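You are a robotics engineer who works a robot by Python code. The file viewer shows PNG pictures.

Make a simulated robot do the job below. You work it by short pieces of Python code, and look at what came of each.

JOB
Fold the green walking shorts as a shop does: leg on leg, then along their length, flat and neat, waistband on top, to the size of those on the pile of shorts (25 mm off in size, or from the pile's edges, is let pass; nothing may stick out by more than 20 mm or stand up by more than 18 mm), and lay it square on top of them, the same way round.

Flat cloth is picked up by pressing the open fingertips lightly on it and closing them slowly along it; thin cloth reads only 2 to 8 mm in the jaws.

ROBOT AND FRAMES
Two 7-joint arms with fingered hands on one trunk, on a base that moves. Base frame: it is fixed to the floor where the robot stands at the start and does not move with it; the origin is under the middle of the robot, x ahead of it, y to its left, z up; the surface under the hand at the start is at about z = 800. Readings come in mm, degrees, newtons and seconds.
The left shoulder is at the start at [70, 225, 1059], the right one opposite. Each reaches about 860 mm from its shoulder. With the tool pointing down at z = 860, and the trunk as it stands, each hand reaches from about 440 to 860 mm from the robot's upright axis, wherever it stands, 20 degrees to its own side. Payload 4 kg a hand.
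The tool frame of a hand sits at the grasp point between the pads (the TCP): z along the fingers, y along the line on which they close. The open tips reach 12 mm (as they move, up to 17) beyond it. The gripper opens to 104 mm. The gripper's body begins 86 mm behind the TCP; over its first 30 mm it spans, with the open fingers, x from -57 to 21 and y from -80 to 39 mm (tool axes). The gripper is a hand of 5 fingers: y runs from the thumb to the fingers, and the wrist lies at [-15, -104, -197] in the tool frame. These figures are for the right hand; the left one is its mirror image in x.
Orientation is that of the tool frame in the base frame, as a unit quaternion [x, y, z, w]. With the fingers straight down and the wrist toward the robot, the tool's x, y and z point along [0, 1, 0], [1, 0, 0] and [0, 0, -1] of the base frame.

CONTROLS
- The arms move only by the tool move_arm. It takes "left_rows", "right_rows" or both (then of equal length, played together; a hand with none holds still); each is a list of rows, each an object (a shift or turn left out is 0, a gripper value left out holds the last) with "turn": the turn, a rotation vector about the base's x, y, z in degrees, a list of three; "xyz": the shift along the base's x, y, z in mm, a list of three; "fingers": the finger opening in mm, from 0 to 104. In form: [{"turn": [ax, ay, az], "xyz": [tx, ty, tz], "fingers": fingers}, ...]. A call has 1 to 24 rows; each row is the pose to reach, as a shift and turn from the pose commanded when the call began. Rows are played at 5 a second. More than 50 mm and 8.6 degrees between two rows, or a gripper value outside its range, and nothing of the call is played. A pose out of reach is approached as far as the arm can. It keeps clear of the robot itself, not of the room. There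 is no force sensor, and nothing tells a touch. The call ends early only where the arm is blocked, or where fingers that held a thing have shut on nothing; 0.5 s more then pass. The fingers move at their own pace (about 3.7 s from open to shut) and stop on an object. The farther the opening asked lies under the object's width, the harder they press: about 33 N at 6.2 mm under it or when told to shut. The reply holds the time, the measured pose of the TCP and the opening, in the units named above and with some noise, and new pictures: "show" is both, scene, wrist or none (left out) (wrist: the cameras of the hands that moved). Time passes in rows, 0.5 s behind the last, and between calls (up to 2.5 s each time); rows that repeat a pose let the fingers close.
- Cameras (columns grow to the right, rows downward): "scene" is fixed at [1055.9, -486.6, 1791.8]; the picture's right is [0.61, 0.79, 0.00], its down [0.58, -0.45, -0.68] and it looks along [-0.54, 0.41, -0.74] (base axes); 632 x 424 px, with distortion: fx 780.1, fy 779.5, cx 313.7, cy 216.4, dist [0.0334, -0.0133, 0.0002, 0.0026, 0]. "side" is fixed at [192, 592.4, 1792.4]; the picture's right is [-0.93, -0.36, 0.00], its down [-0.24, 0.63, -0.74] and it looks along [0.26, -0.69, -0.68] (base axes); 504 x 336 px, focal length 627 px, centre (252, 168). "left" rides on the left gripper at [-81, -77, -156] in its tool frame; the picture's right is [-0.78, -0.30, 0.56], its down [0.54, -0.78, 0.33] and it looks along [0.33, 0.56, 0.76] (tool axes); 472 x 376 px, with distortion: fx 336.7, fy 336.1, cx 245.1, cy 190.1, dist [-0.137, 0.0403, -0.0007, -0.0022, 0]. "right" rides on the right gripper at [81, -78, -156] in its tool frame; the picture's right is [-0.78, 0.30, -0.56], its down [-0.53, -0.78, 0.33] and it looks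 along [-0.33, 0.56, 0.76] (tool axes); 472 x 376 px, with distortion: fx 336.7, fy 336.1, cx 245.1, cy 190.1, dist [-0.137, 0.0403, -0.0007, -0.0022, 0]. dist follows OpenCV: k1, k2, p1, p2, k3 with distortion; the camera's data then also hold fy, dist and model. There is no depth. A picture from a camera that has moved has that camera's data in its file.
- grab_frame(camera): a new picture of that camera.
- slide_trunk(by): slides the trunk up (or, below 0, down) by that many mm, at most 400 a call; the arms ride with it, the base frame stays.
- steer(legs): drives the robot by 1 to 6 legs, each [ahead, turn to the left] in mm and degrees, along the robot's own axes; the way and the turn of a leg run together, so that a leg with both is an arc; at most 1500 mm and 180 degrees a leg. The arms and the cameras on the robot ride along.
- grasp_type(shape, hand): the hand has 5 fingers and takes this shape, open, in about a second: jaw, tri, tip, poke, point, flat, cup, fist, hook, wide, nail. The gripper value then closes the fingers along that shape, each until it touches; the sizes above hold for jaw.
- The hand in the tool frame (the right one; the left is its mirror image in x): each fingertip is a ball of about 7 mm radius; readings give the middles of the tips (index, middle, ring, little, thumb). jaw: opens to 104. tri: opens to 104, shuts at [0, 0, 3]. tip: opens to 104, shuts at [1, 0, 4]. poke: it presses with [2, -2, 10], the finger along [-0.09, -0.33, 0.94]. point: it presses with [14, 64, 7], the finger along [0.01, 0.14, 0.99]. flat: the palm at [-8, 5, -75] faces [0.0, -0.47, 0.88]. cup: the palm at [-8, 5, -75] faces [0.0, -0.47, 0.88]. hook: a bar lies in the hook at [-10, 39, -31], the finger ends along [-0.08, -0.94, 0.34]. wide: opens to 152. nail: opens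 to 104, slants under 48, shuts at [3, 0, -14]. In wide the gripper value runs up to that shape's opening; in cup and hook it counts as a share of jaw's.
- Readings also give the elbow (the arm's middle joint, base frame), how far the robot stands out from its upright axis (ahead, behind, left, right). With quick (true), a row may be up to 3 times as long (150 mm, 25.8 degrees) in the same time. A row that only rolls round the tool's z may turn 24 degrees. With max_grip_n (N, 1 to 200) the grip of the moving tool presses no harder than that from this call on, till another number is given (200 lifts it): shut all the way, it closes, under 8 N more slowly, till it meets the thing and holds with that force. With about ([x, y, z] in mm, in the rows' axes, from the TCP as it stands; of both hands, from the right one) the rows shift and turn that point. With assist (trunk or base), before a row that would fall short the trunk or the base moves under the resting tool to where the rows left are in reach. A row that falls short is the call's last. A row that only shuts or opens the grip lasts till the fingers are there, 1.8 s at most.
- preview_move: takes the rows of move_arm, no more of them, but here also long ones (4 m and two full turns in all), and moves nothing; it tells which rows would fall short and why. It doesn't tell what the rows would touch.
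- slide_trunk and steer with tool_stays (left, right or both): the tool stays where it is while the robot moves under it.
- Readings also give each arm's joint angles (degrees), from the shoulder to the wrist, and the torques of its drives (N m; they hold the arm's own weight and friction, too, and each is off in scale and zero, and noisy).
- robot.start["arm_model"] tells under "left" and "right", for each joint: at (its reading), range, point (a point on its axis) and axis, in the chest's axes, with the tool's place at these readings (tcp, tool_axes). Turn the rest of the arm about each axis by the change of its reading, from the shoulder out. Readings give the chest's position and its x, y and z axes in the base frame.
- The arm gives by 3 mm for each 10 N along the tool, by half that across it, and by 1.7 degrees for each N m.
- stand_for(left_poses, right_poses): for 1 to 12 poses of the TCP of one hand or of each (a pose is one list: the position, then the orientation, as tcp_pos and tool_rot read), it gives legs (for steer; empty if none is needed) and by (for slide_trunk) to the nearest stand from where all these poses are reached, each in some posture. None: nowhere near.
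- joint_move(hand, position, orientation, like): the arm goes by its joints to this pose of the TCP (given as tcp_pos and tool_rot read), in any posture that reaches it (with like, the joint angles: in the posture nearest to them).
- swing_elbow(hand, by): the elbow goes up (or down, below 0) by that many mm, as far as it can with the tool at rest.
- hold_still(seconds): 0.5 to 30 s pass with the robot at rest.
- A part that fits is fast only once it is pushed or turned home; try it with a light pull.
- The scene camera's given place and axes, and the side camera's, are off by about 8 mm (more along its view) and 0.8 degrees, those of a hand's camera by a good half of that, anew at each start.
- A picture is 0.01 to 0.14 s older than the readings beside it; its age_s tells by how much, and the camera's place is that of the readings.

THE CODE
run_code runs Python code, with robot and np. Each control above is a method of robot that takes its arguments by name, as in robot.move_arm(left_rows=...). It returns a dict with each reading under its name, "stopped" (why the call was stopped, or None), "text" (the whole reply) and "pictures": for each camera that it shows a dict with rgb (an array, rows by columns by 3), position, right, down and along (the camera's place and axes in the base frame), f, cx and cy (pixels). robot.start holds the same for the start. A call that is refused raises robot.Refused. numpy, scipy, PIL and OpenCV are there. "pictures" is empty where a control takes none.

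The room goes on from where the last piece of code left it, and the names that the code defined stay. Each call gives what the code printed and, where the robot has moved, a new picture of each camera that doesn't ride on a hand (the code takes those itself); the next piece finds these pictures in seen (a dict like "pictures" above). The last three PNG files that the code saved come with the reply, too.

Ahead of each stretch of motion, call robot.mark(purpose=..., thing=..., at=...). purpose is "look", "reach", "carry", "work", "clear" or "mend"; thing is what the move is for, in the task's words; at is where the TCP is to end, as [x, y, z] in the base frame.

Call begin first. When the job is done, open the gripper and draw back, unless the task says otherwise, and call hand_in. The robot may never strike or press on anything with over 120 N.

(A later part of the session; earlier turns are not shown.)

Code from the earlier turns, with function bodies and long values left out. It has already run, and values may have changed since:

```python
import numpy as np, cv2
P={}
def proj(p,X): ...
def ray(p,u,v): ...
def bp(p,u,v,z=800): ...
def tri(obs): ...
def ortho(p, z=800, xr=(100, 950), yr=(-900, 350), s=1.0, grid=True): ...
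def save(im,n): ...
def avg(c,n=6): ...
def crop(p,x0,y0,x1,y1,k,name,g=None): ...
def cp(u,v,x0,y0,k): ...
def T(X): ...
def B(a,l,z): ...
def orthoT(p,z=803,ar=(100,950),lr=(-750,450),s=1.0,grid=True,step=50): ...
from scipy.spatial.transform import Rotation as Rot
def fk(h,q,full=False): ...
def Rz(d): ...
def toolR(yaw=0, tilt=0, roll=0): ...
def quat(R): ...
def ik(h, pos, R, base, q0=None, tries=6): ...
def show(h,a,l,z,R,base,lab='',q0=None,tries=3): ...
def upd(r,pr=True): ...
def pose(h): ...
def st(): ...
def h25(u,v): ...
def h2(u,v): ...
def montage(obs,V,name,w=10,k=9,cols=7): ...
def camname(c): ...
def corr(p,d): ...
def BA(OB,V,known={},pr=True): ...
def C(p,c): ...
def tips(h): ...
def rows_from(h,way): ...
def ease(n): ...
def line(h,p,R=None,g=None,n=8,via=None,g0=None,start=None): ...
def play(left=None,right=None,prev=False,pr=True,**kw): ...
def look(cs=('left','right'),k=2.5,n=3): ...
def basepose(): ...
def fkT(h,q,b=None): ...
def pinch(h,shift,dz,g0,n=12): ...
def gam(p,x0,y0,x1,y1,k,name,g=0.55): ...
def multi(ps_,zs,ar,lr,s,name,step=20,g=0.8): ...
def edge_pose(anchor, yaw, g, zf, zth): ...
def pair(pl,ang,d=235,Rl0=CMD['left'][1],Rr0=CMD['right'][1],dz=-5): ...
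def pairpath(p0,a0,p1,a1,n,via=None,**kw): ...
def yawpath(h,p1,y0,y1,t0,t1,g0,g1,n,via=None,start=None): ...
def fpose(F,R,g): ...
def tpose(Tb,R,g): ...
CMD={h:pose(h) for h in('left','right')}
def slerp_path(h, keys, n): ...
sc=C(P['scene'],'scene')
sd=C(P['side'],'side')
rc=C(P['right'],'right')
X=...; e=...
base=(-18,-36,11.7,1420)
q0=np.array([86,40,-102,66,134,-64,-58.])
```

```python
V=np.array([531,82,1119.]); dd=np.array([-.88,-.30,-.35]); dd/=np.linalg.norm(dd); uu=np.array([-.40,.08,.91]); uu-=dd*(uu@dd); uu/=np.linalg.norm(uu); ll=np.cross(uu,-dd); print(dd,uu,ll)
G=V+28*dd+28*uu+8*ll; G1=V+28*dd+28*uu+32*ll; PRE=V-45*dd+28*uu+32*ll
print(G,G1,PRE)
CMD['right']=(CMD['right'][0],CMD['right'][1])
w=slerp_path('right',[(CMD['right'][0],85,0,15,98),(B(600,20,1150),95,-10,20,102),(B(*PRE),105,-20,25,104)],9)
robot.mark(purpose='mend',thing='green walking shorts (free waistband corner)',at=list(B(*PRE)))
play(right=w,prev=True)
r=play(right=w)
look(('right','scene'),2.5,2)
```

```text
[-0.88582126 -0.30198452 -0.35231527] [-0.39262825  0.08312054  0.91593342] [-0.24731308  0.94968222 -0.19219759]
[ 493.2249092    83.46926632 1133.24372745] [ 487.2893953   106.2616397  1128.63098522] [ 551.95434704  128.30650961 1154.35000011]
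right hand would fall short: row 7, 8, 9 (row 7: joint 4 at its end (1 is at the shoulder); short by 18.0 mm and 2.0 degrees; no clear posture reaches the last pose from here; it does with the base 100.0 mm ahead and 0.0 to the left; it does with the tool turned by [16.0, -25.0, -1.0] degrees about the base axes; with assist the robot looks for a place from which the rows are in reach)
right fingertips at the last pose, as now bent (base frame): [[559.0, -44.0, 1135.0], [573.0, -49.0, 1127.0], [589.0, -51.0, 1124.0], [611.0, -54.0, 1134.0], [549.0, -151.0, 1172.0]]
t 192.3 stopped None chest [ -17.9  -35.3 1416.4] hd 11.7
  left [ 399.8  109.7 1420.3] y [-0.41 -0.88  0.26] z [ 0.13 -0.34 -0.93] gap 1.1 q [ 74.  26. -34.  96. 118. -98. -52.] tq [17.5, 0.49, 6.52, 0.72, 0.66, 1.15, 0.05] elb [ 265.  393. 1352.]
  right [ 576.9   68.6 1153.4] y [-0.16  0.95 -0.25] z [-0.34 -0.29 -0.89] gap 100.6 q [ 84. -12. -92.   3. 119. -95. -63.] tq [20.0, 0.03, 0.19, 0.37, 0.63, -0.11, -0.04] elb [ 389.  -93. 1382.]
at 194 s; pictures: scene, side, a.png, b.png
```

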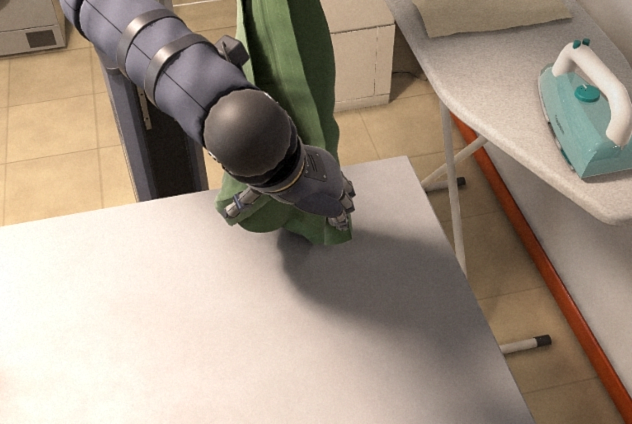

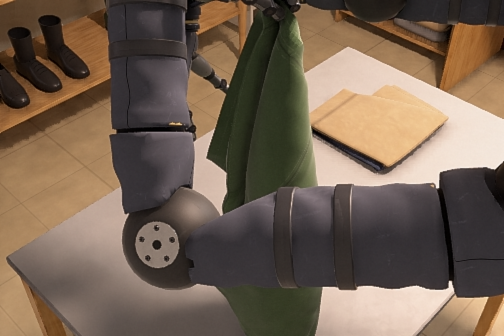

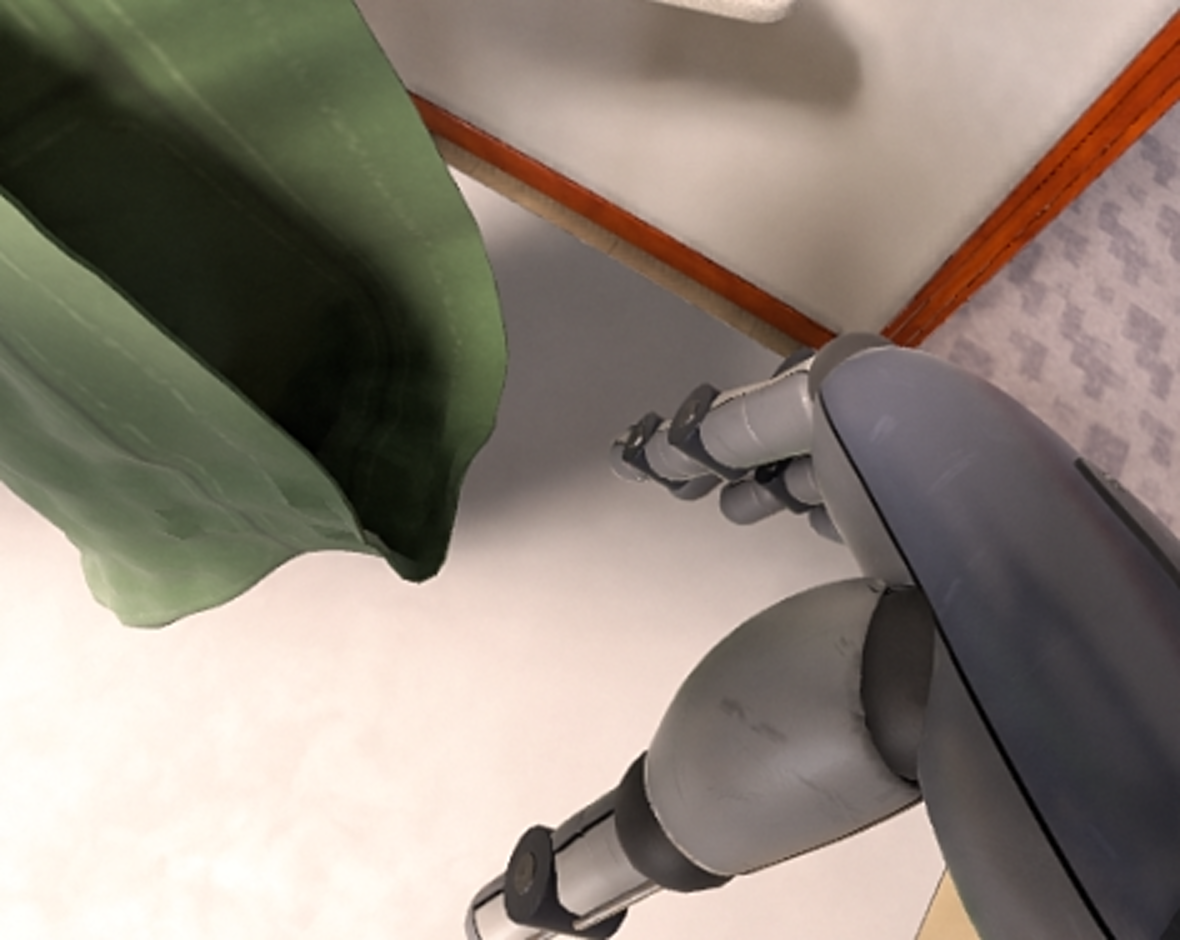

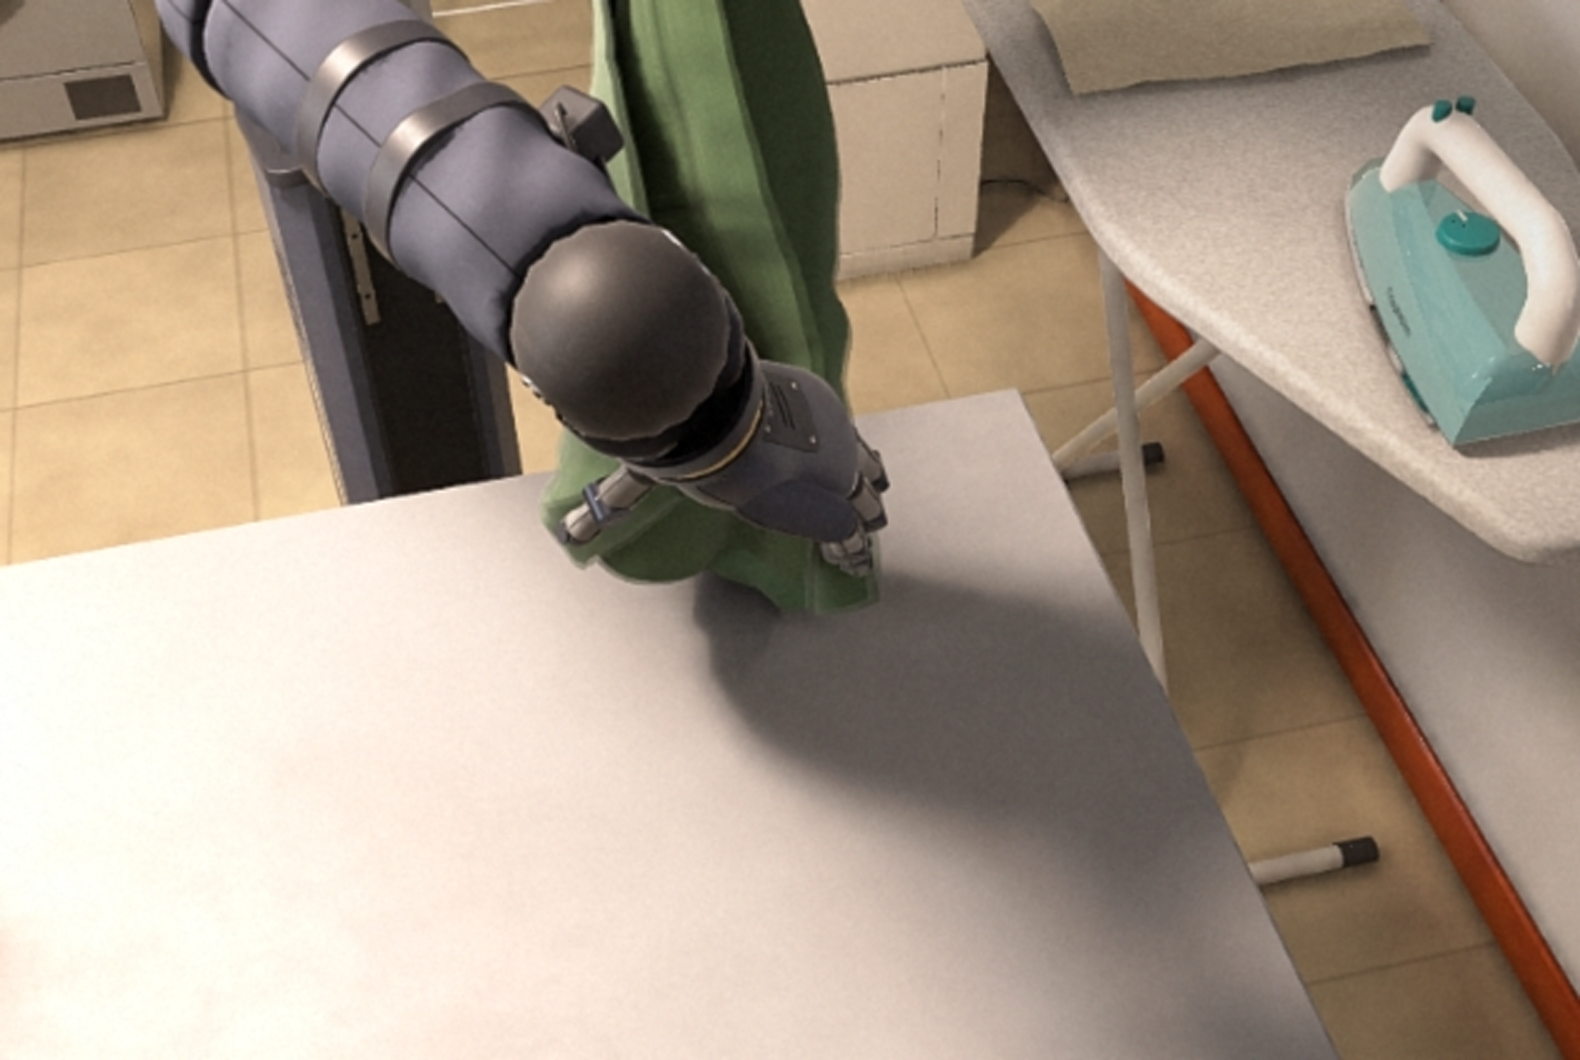

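```python
CMD['right']=pose('right')
import time
obs=[]
for i in range(6):
    p=robot.grab_frame(camera='right')['pictures']['right']; obs.append(p)
    im=p['rgb'].astype(int); m=(im[...,1]>im[...,0]+6)&(im[...,1]>im[...,2]+6); m[:200]=0; m[:,:150]=0; m[:,220:]=0; m[260:]=0
    ys,xs=np.nonzero(m); k=ys.max(); print(k,xs[ys==k].mean())
rc2=C(obs[-1],'right')
X,e=tri([(sc,*h25(712,492)),(rc,*h25(556,105)),(rc2,*h25(420,580))]); print(np.round(T(X)),e)
for uv in ((497,420),(505,350),(490,260),(460,480)):
  for s in ((812,432),(828,370),(820,320),(770,458)):
    X,e=tri([(sc,*h25(*s)),(rc2,*h25(*uv))]); print(uv,s,np.round(T(X)),np.round(e,1))
print(np.round(T(tips('right')[0])),np.round(T(tips('right')[4])))
crop(obs[-1],0,0,472,376,2.5,'a.png')
```

```text
Traceback (most recent call last):
  File "code69", line 7, in <module>
    ys,xs=np.nonzero(m); k=ys.max(); print(k,xs[ys==k].mean())
                           ~~~~~~^^
ValueError: zero-size array to reduction operation maximum which has no identity
at 194 s; pictures: none, as the robot has not moved
```

```python
obs=[robot.grab_frame(camera='right')['pictures']['right'] for i in range(4)]
print(obs[0]['rgb'].shape, obs[0]['rgb'][225,168], obs[0]['rgb'][250,168])
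save(np.vstack([np.hstack([cv2.resize(o['rgb'][100:300,60:300],None,fx=2.5,fy=2.5,interpolation=cv2.INTER_CUBIC) for o in obs[i:i+2]]) for i in (0,2)]),'a.png')
rc2=C(P['right'],'right')
X,e=tri([(sc,*h25(712,492)),(rc,*h25(556,105)),(rc2,*h25(420,580))]); print(np.round(T(X)),e)
for uv in ((497,420),(505,350),(490,260),(460,480)):
  for s in ((812,432),(828,370),(820,320),(770,458)):
    X,e=tri([(sc,*h25(*s)),(rc2,*h25(*uv))]); print(uv,s,np.round(T(X)),np.round(e,1))
print(np.round(T(tips('right')[0])),np.round(T(tips('right')[4])))
```

```text
(376, 472, 3) [22 27 16] [222 202 192]
[ 532.   74. 1123.] [9.04714213347151, 1.0925788387812203, 8.658496516505126]
(497, 420) (812, 432) [ 526.  121. 1140.] [13.1 13.1]
(497, 420) (828, 370) [ 534.  118. 1183.] [22.8 22.8]
(497, 420) (820, 320) [ 541.  109. 1219.] [25.9 25.9]
(497, 420) (770, 458) [ 527.  111. 1134.] [1.4 1.4]
(505, 350) (812, 432) [ 517.  132. 1134.] [4. 4.]
(505, 350) (828, 370) [ 523.  128. 1173.] [15.4 15.4]
(505, 350) (820, 320) [ 531.  118. 1209.] [20.1 20.1]
(505, 350) (770, 458) [ 521.  120. 1133.] [7.8 7.8]
(490, 260) (812, 432) [ 501.  145. 1127.] [7.6 7.6]
(490, 260) (828, 370) [ 506.  142. 1160.] [5.7 5.7]
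(490, 260) (820, 320) [ 515.  131. 1196.] [12.3 12.3]
(490, 260) (770, 458) [ 510.  129. 1135.] [19.1 19.1]
(460, 480) (812, 432) [ 529.  111. 1144.] [22. 22.]
(460, 480) (828, 370) [ 539.  108. 1191.] [29.9 29.9]
(460, 480) (820, 320) [ 546.  101. 1228.] [31.5 31.5]
(460, 480) (770, 458) [ 526.  102. 1131.] [10.6 10.6]
[ 561.  119. 1138.] [ 585.   12. 1167.]
at 194 s; pictures: a.png
```

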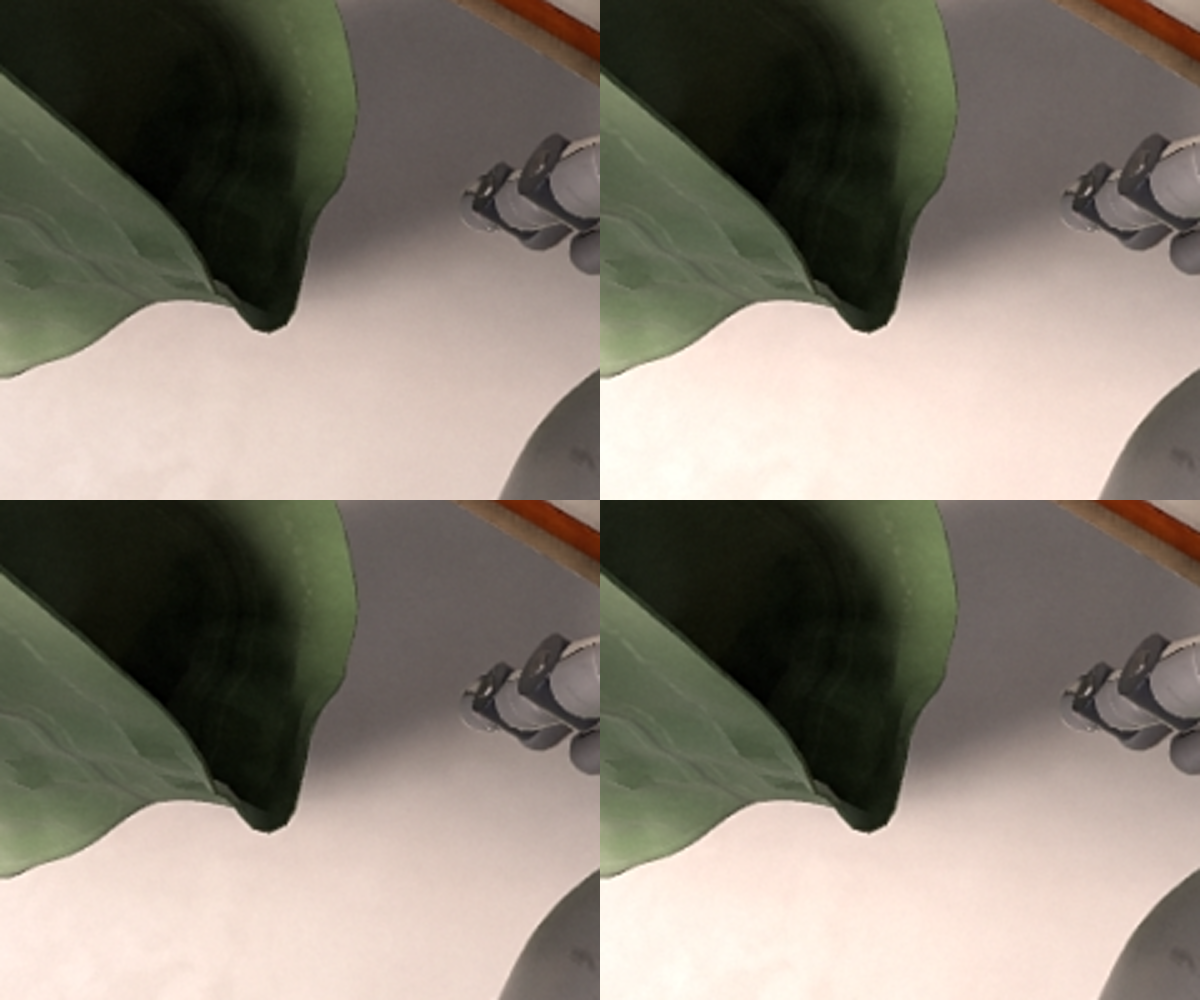

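```python
X,e=tri([(rc,*h25(556,105)),(rc2,*h25(420,580))]); print(np.round(T(X)),e)
w=slerp_path('right',[(CMD['right'][0],100,-15,22,101),(B(540,98,1147),100,-16,22,104),(B(492,98,1133),102,-20,24,104)],6)
play(right=w,prev=True)
for p,R,g in w: print(np.round(T(p)),np.round(T(p+R@[6,59,3])),np.round(T(p+R@[0,-60,2])))
R=CMD['right'][1]; print(np.round(np.degrees(Rot.from_matrix(R@toolR(100,-15,22).T).as_rotvec()),1))
```

```text
[ 533.   64. 1129.] [0.6005182179723333, 0.6005182179724766]
every row is in reach
right fingertips at the last pose, as now bent (base frame): [[494.0, -52.0, 1113.0], [510.0, -52.0, 1105.0], [526.0, -56.0, 1103.0], [548.0, -59.0, 1114.0], [480.0, -157.0, 1151.0]]
[ 567.   80. 1152.] [ 551.  135. 1136.] [ 577.   22. 1166.]
[ 554.   91. 1150.] [ 538.  145. 1134.] [ 564.   33. 1164.]
[ 540.   98. 1147.] [ 524.  153. 1130.] [ 549.   41. 1162.]
[ 524.  101. 1143.] [ 507.  155. 1125.] [ 534.   44. 1159.]
[ 507.  101. 1138.] [ 490.  154. 1119.] [ 517.   44. 1155.]
[ 492.   98. 1133.] [ 474.  151. 1113.] [ 503.   42. 1152.]
[ 0.5  0.4 -0.5]
at 194 s; pictures: scene, side
```

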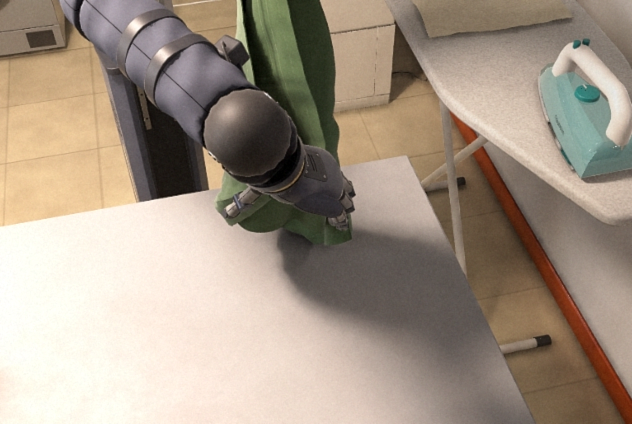

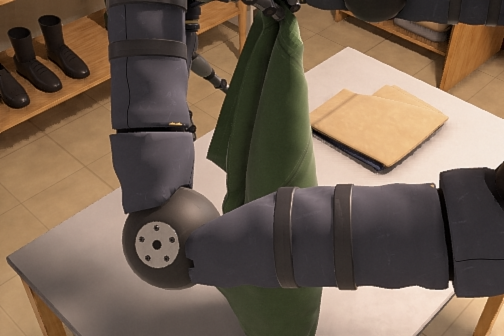

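```python
w=slerp_path('right',[(CMD['right'][0],100,-15,22,101),(B(540,95,1149),100,-16,22,104),(B(493,93,1137),102,-20,24,104)],6)
robot.mark(purpose='mend',thing='green walking shorts (free waistband corner)',at=list(w[-1][0]))
r=play(right=w)
look(('right','side'),2.5,2)
```

```text
t 196.1 stopped None chest [ -18.   -35.4 1415.1] hd 11.7
  left [ 399.7  110.  1420.2] y [-0.41 -0.88  0.26] z [ 0.13 -0.34 -0.93] gap 1.1 q [ 75.  26. -34.  95. 118. -98. -52.] tq [18.17, 0.08, 6.46, 0.63, 0.68, 1.22, 0.04] elb [ 265.  393. 1351.]
  right [ 493.1   93.4 1136.2] y [-0.19  0.92 -0.34] z [-0.33 -0.38 -0.86] gap 98.8 q [ 84.   5. -95.  52. 116. -81. -34.] tq [18.83, -0.63, 5.08, 0.05, 0.55, -0.12, -0.08] elb [ 419. -182. 1381.]
at 197 s; pictures: scene, side, a.png, b.png
```

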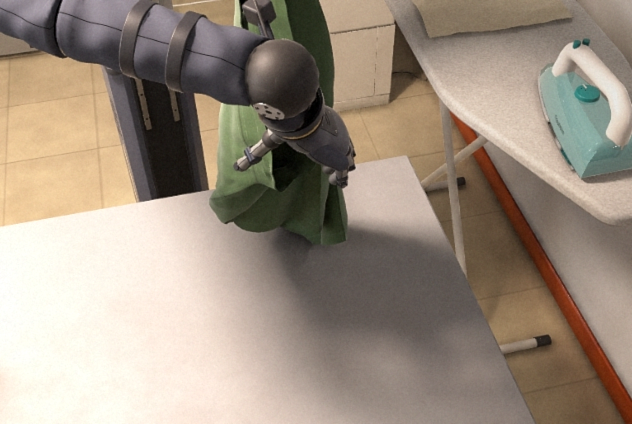

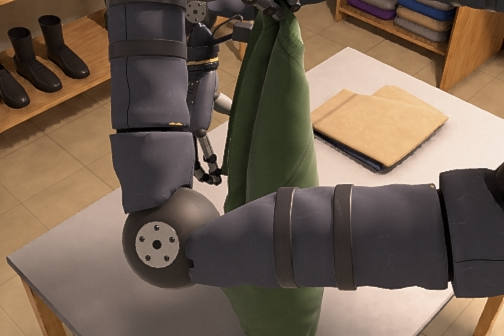

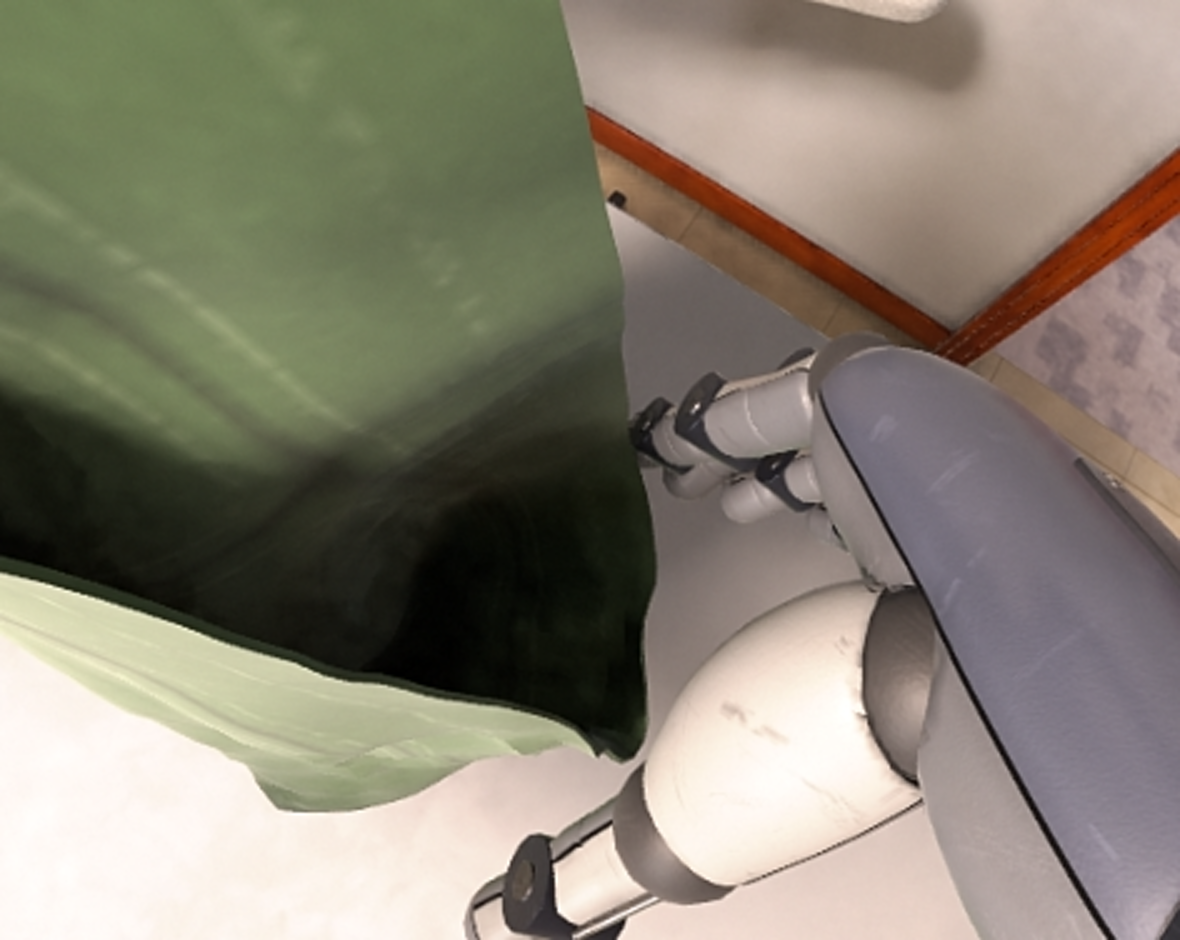

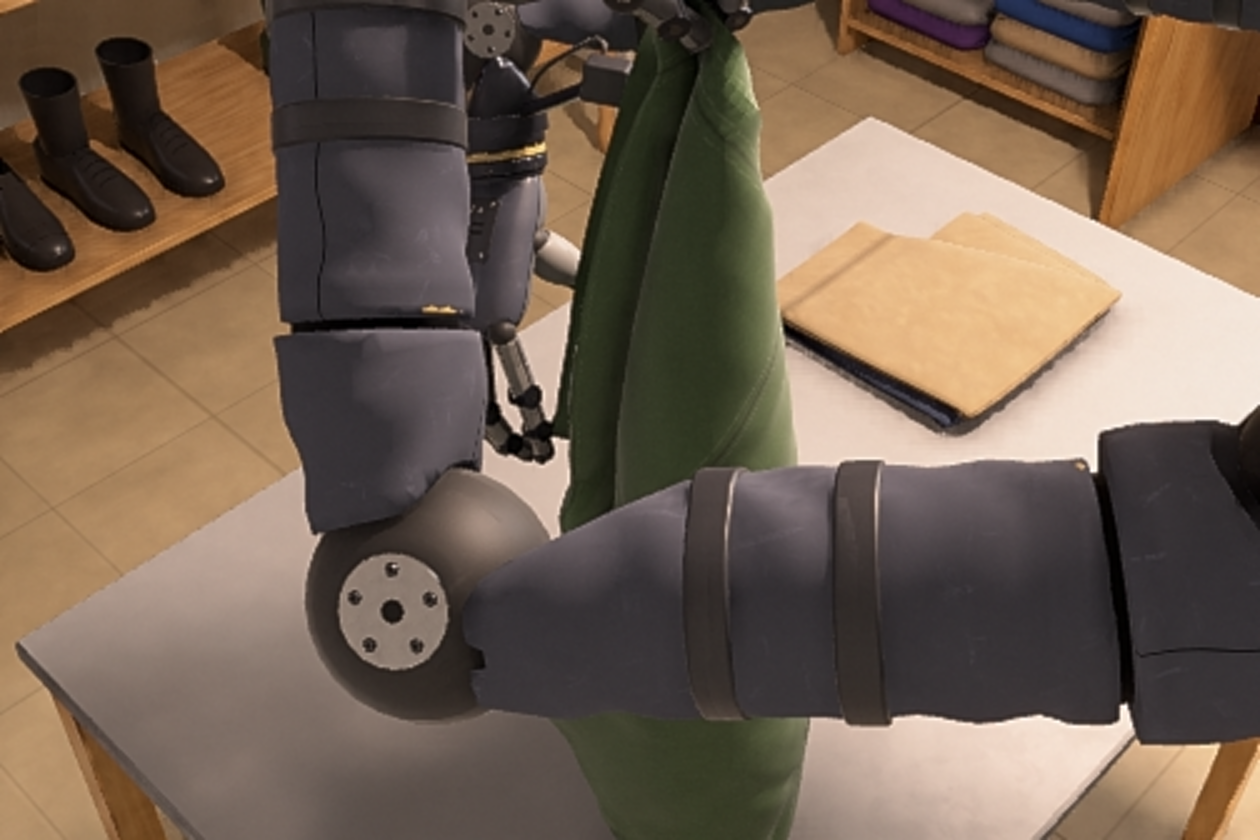

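```python
P['scene']=avg('scene',3); P['right']=avg('right',2); P['side']=avg('side',3)
gam(P['scene'],200,0,380,260,4.5,'a.png',0.7)
gam(P['side'],180,0,330,220,5,'b.png',0.55)
gam(P['right'],0,0,472,376,2.5,'c.png',0.55)
sc=C(P['scene'],'scene'); sd=C(P['side'],'side'); rc=C(P['right'],'right')
for t in tips('right'): print(np.round(T(t)),np.round(proj(sc,t)),np.round(proj(sd,t)))
```

```text
[ 475.  145. 1116.] [324. 160.] [218. 181.]
[ 491.  147. 1108.] [328. 173.] [210. 180.]
[ 507.  150. 1106.] [334. 183.] [202. 177.]
[ 527.  154. 1117.] [342. 187.] [191. 167.]
[ 503.   38. 1155.] [241. 168.] [252. 123.]
at 197 s; pictures: a.png, b.png, c.png
```

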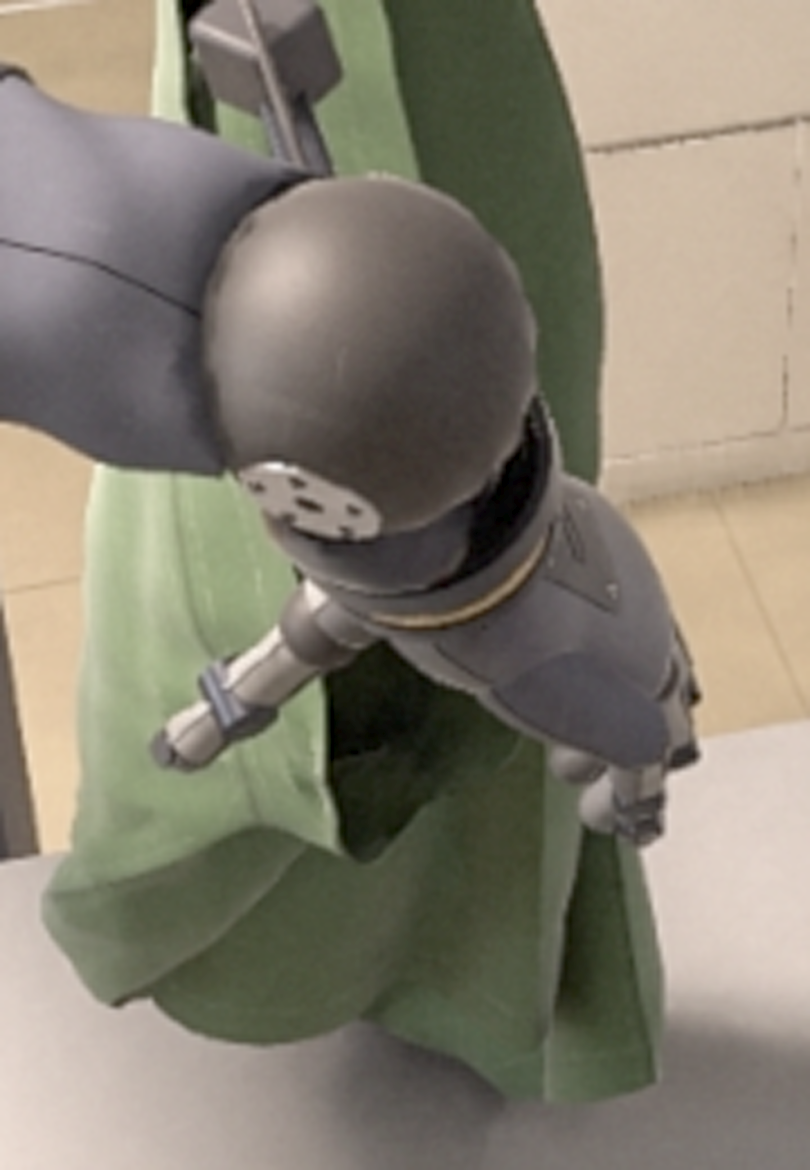

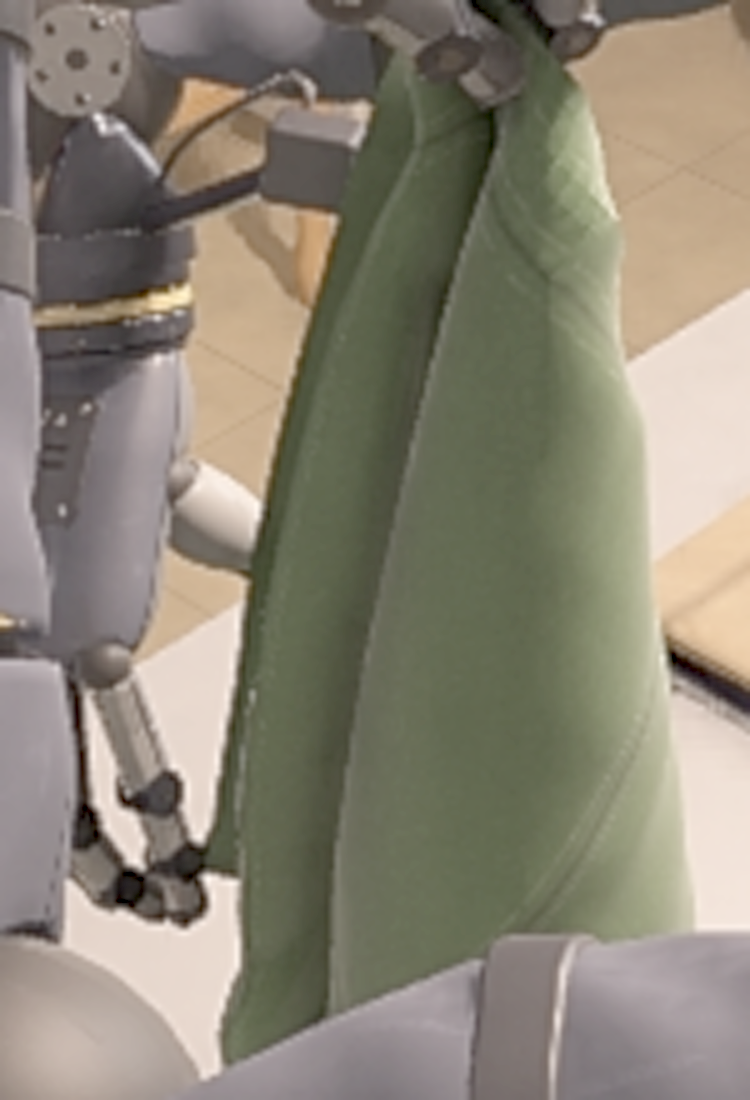

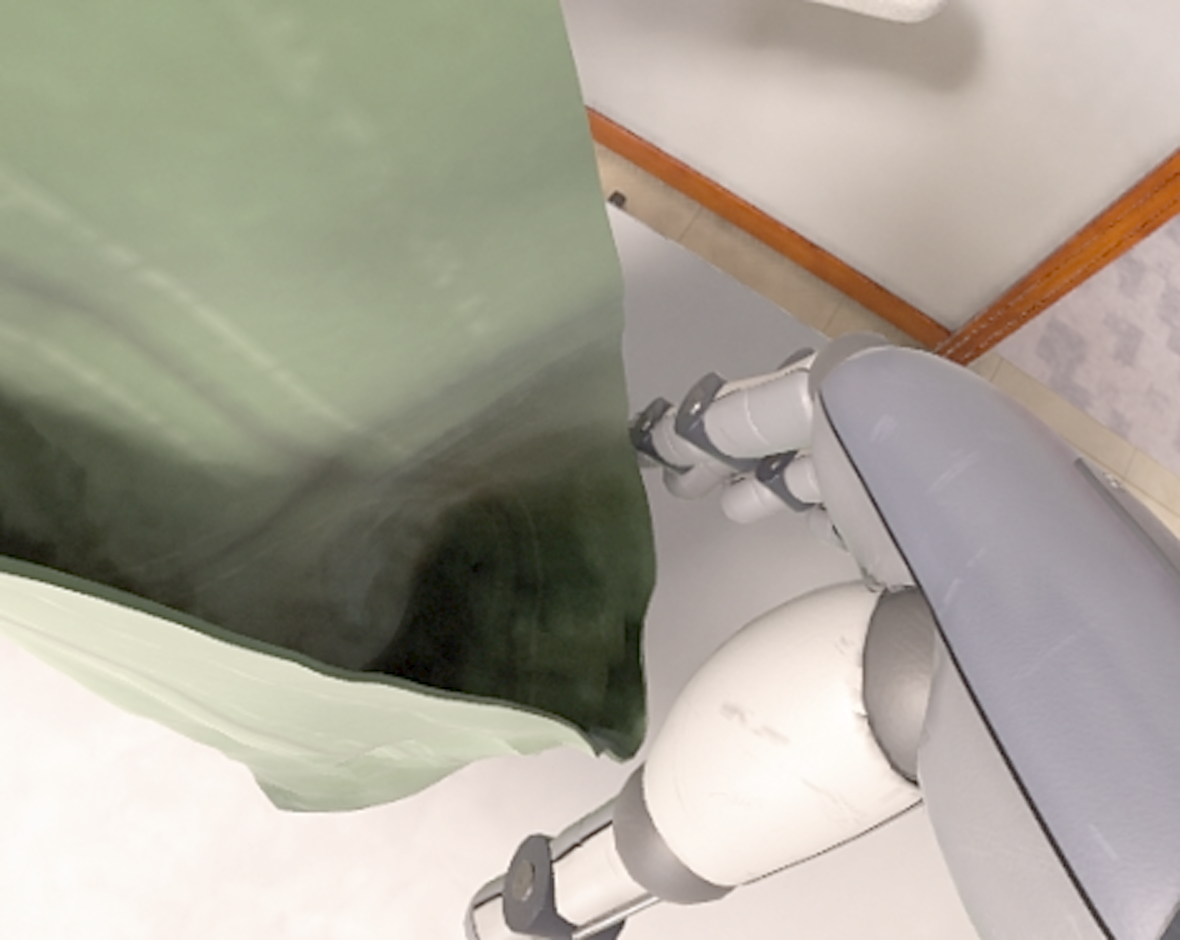

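```python
X,e=tri([(sc,200+358/4.5-.4,862/4.5-.4),(rc,*h25(628,758))]); print('V',np.round(T(X)),e)
p,R=pose('right'); print('tool',np.round(R.T@(X-p)))
X,e=tri([(sc,200+265/4.5-.4,826/4.5-.4),(rc,*h25(480,760))]); print('band inner',np.round(T(X)),e,np.round(R.T@(X-p)))
for uv in ((630,410),(640,470),(655,550),(650,600),(622,300)):
    X,e=tri([(sd,180+205/5-.4,868/5-.4),(rc,*h25(*uv))]); print('L',uv,np.round(T(X)),np.round(e,1),np.round(R.T@(X-p)))
```

```text
V [ 516.   78. 1118.] [1.654191928060896, 1.6541919280608965]
tool [-27. -12.  14.]
band inner [ 486.   58. 1108.] [1.6148970150022697, 1.6148970150024378] [ -2. -22.  41.]
L (630, 410) [ 470.  145. 1135.] [1.3 1.3] [ 18.  52. -11.]
L (640, 470) [ 480.  136. 1123.] [1.4 1.4] [ 5. 47. -1.]
L (655, 550) [ 494.  124. 1106.] [1.9 1.9] [-13.  38.  14.]
L (650, 600) [ 502.  115. 1094.] [0.2 0.2] [-25.  32.  25.]
L (622, 300) [ 456.  159. 1154.] [2.2 2.2] [ 38.  61. -28.]
at 197 s; pictures: none, as the robot has not moved
```

```python
p,R=CMD['right']
p1=p+R@np.array([0,20,0.]); p2=p+R@np.array([10,17,13.])
print(np.round(T(p1)),np.round(T(p2)))
w=slerp_path('right',[(p,102,-20,24,-1),(p1,102,-18,28,-1),(p2,102,-17,32,-1)],4)
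r=play(right=w,prev=True)
if 'every row' in r['text']:
    robot.mark(purpose='mend',thing='green walking shorts (free waistband corner)',at=list(w[-1][0]))
    r=play(right=w)
    P['scene']=avg('scene',2); P['right']=avg('right',2); P['side']=avg('side',2)
    gam(P['scene'],200,0,380,260,4.5,'a.png',0.7)
    gam(P['side'],180,0,330,220,5,'b.png',0.55)
    gam(P['right'],0,0,472,376,2.5,'c.png',0.55)
```

```text
[ 489.  111. 1130.] [ 476.  103. 1124.]
every row is in reach
right fingertips at the last pose, as now bent (base frame): [[483.0, -36.0, 1107.0], [496.0, -40.0, 1098.0], [511.0, -44.0, 1093.0], [533.0, -50.0, 1101.0], [467.0, -147.0, 1139.0]]
t 198.3 stopped None chest [ -17.8  -35.6 1415.1] hd 11.7
  left [ 399.8  109.7 1420.2] y [-0.41 -0.88  0.26] z [ 0.13 -0.34 -0.93] gap 1.1 q [ 75.  26. -34.  95. 118. -98. -52.] tq [17.83, 0.03, 6.46, 0.53, 0.68, 1.21, 0.04] elb [ 265.  393. 1351.]
  right [ 476.3  103.2 1124. ] y [-0.2   0.94 -0.29] z [-0.46 -0.35 -0.82] gap 98.8 q [ 80.   2. -93.  46. 120. -85. -36.] tq [18.25, -0.04, 4.52, 0.83, 0.57, 0.0, -0.02] elb [ 413. -168. 1358.]
at 201 s; pictures: scene, side, a.png, b.png, c.png
```

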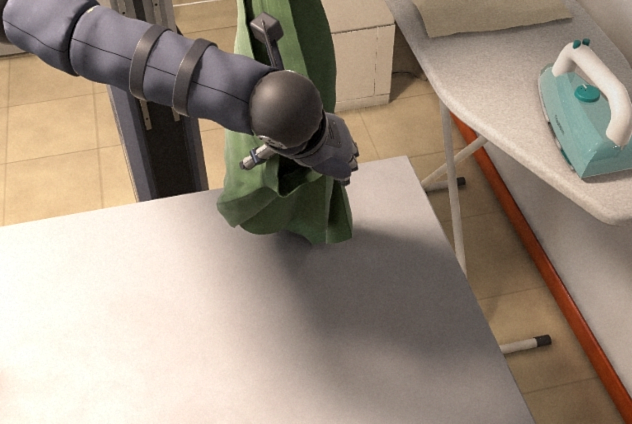

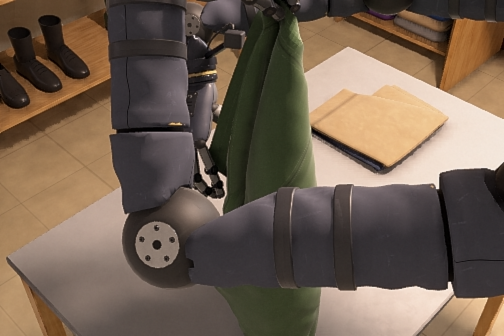

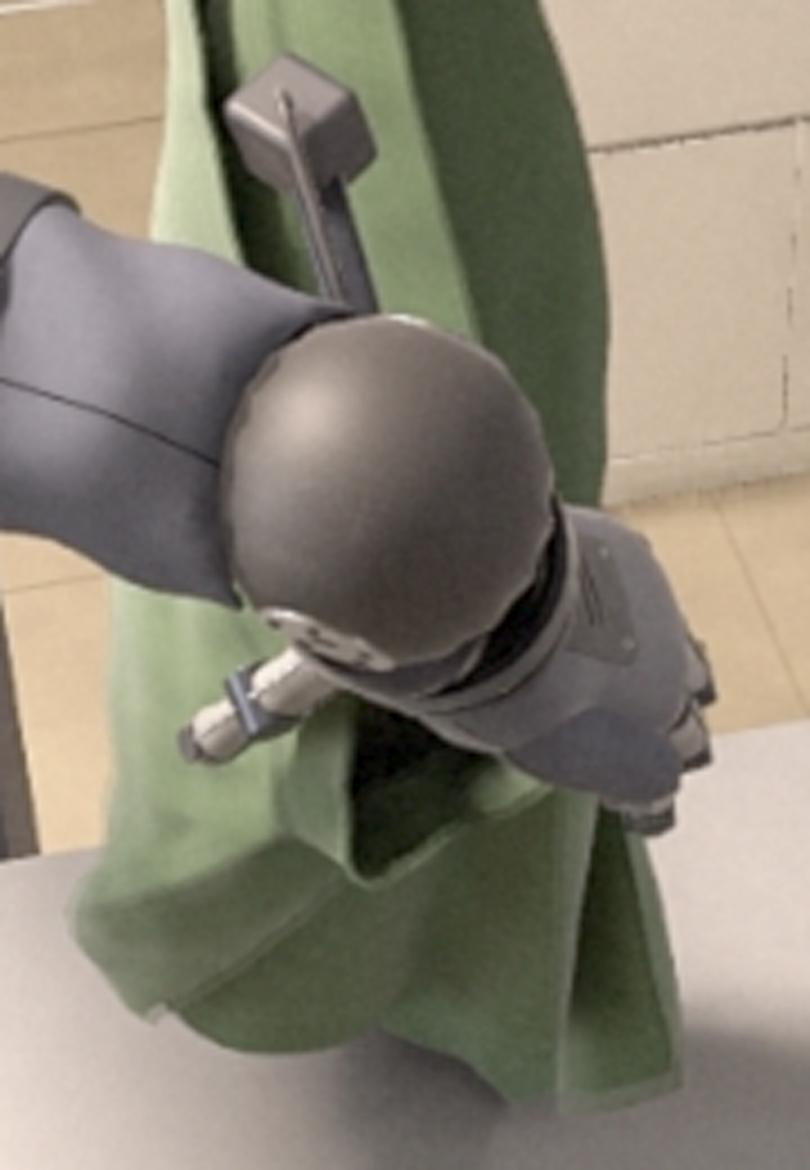

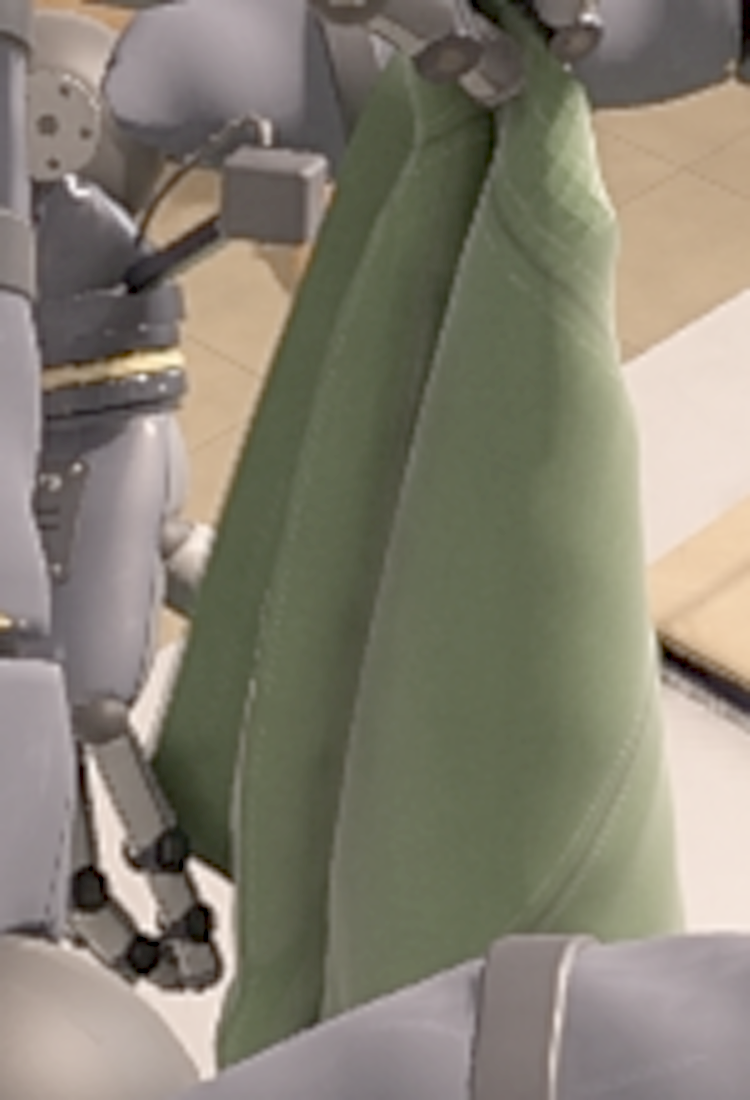

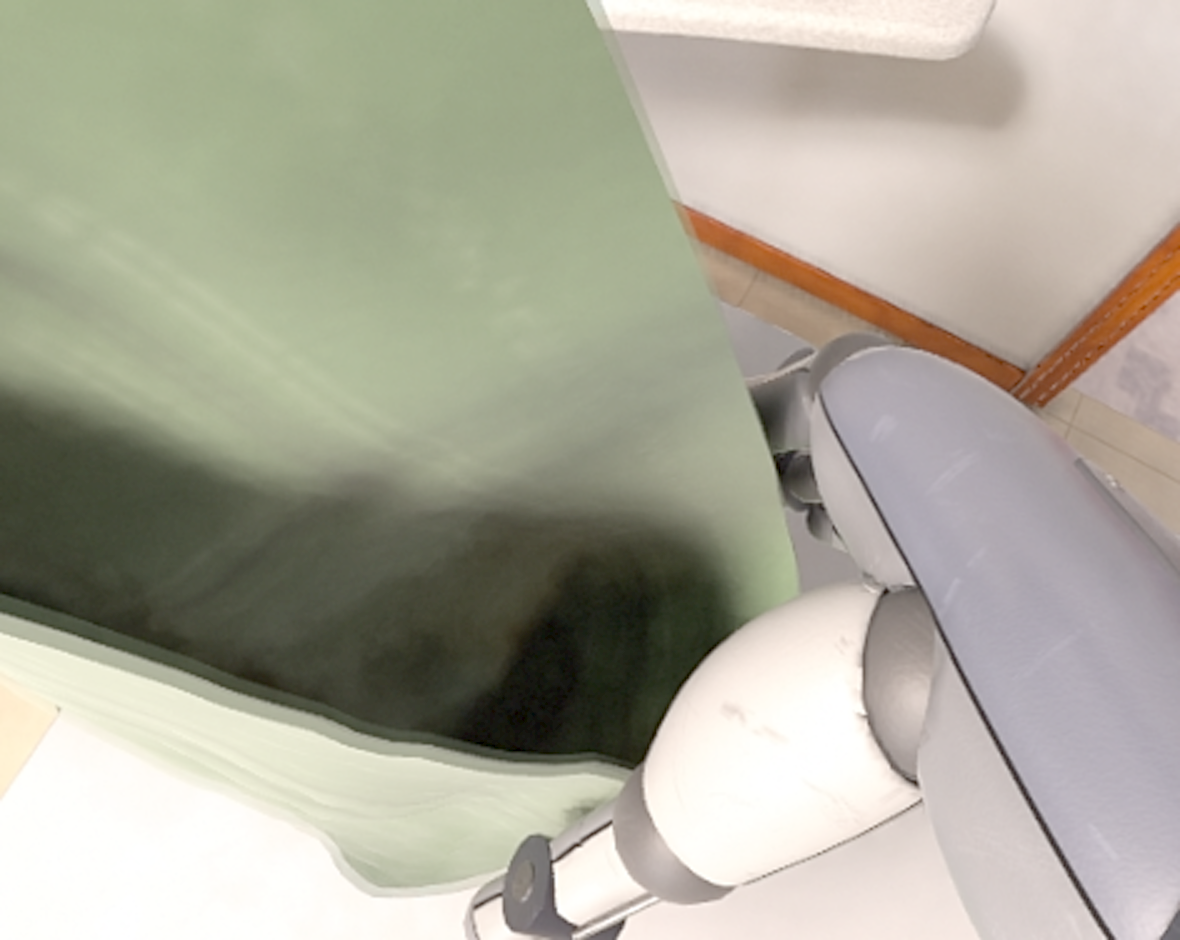

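```python
p,R=CMD['right']
p2=B(487,78,1134)
w=line('right',p2,R,0,n=17,g0=98)
robot.mark(purpose='mend',thing='green walking shorts (free waistband corner)',at=list(p2))
w=w+[w[-1]]*2
r=play(right=w)
P['scene']=avg('scene',2); P['right']=avg('right',2); P['side']=avg('side',2)
gam(P['scene'],200,0,380,260,4.5,'a.png',0.7)
gam(P['side'],180,0,330,220,5,'b.png',0.55)
gam(P['right'],0,0,472,376,2.5,'c.png',0.55)
```

```text
t 205.6 stopped None chest [ -17.8  -35.3 1416.6] hd 11.7
  left [ 399.8  110.1 1420.2] y [-0.41 -0.88  0.26] z [ 0.13 -0.34 -0.93] gap 1.1 q [ 74.  26. -34.  96. 118. -98. -52.] tq [18.07, 0.11, 6.5, 0.56, 0.7, 1.2, 0.04] elb [ 265.  393. 1352.]
  right [ 487.4   78.1 1134. ] y [-0.2   0.94 -0.29] z [-0.46 -0.35 -0.82] gap 1.9 q [ 81.   6. -93.  48. 121. -86. -36.] tq [19.16, -1.13, 4.98, 0.43, 0.61, -0.11, -0.02] elb [ 418. -190. 1366.]
at 206 s; pictures: scene, side, a.png, b.png, c.png
```

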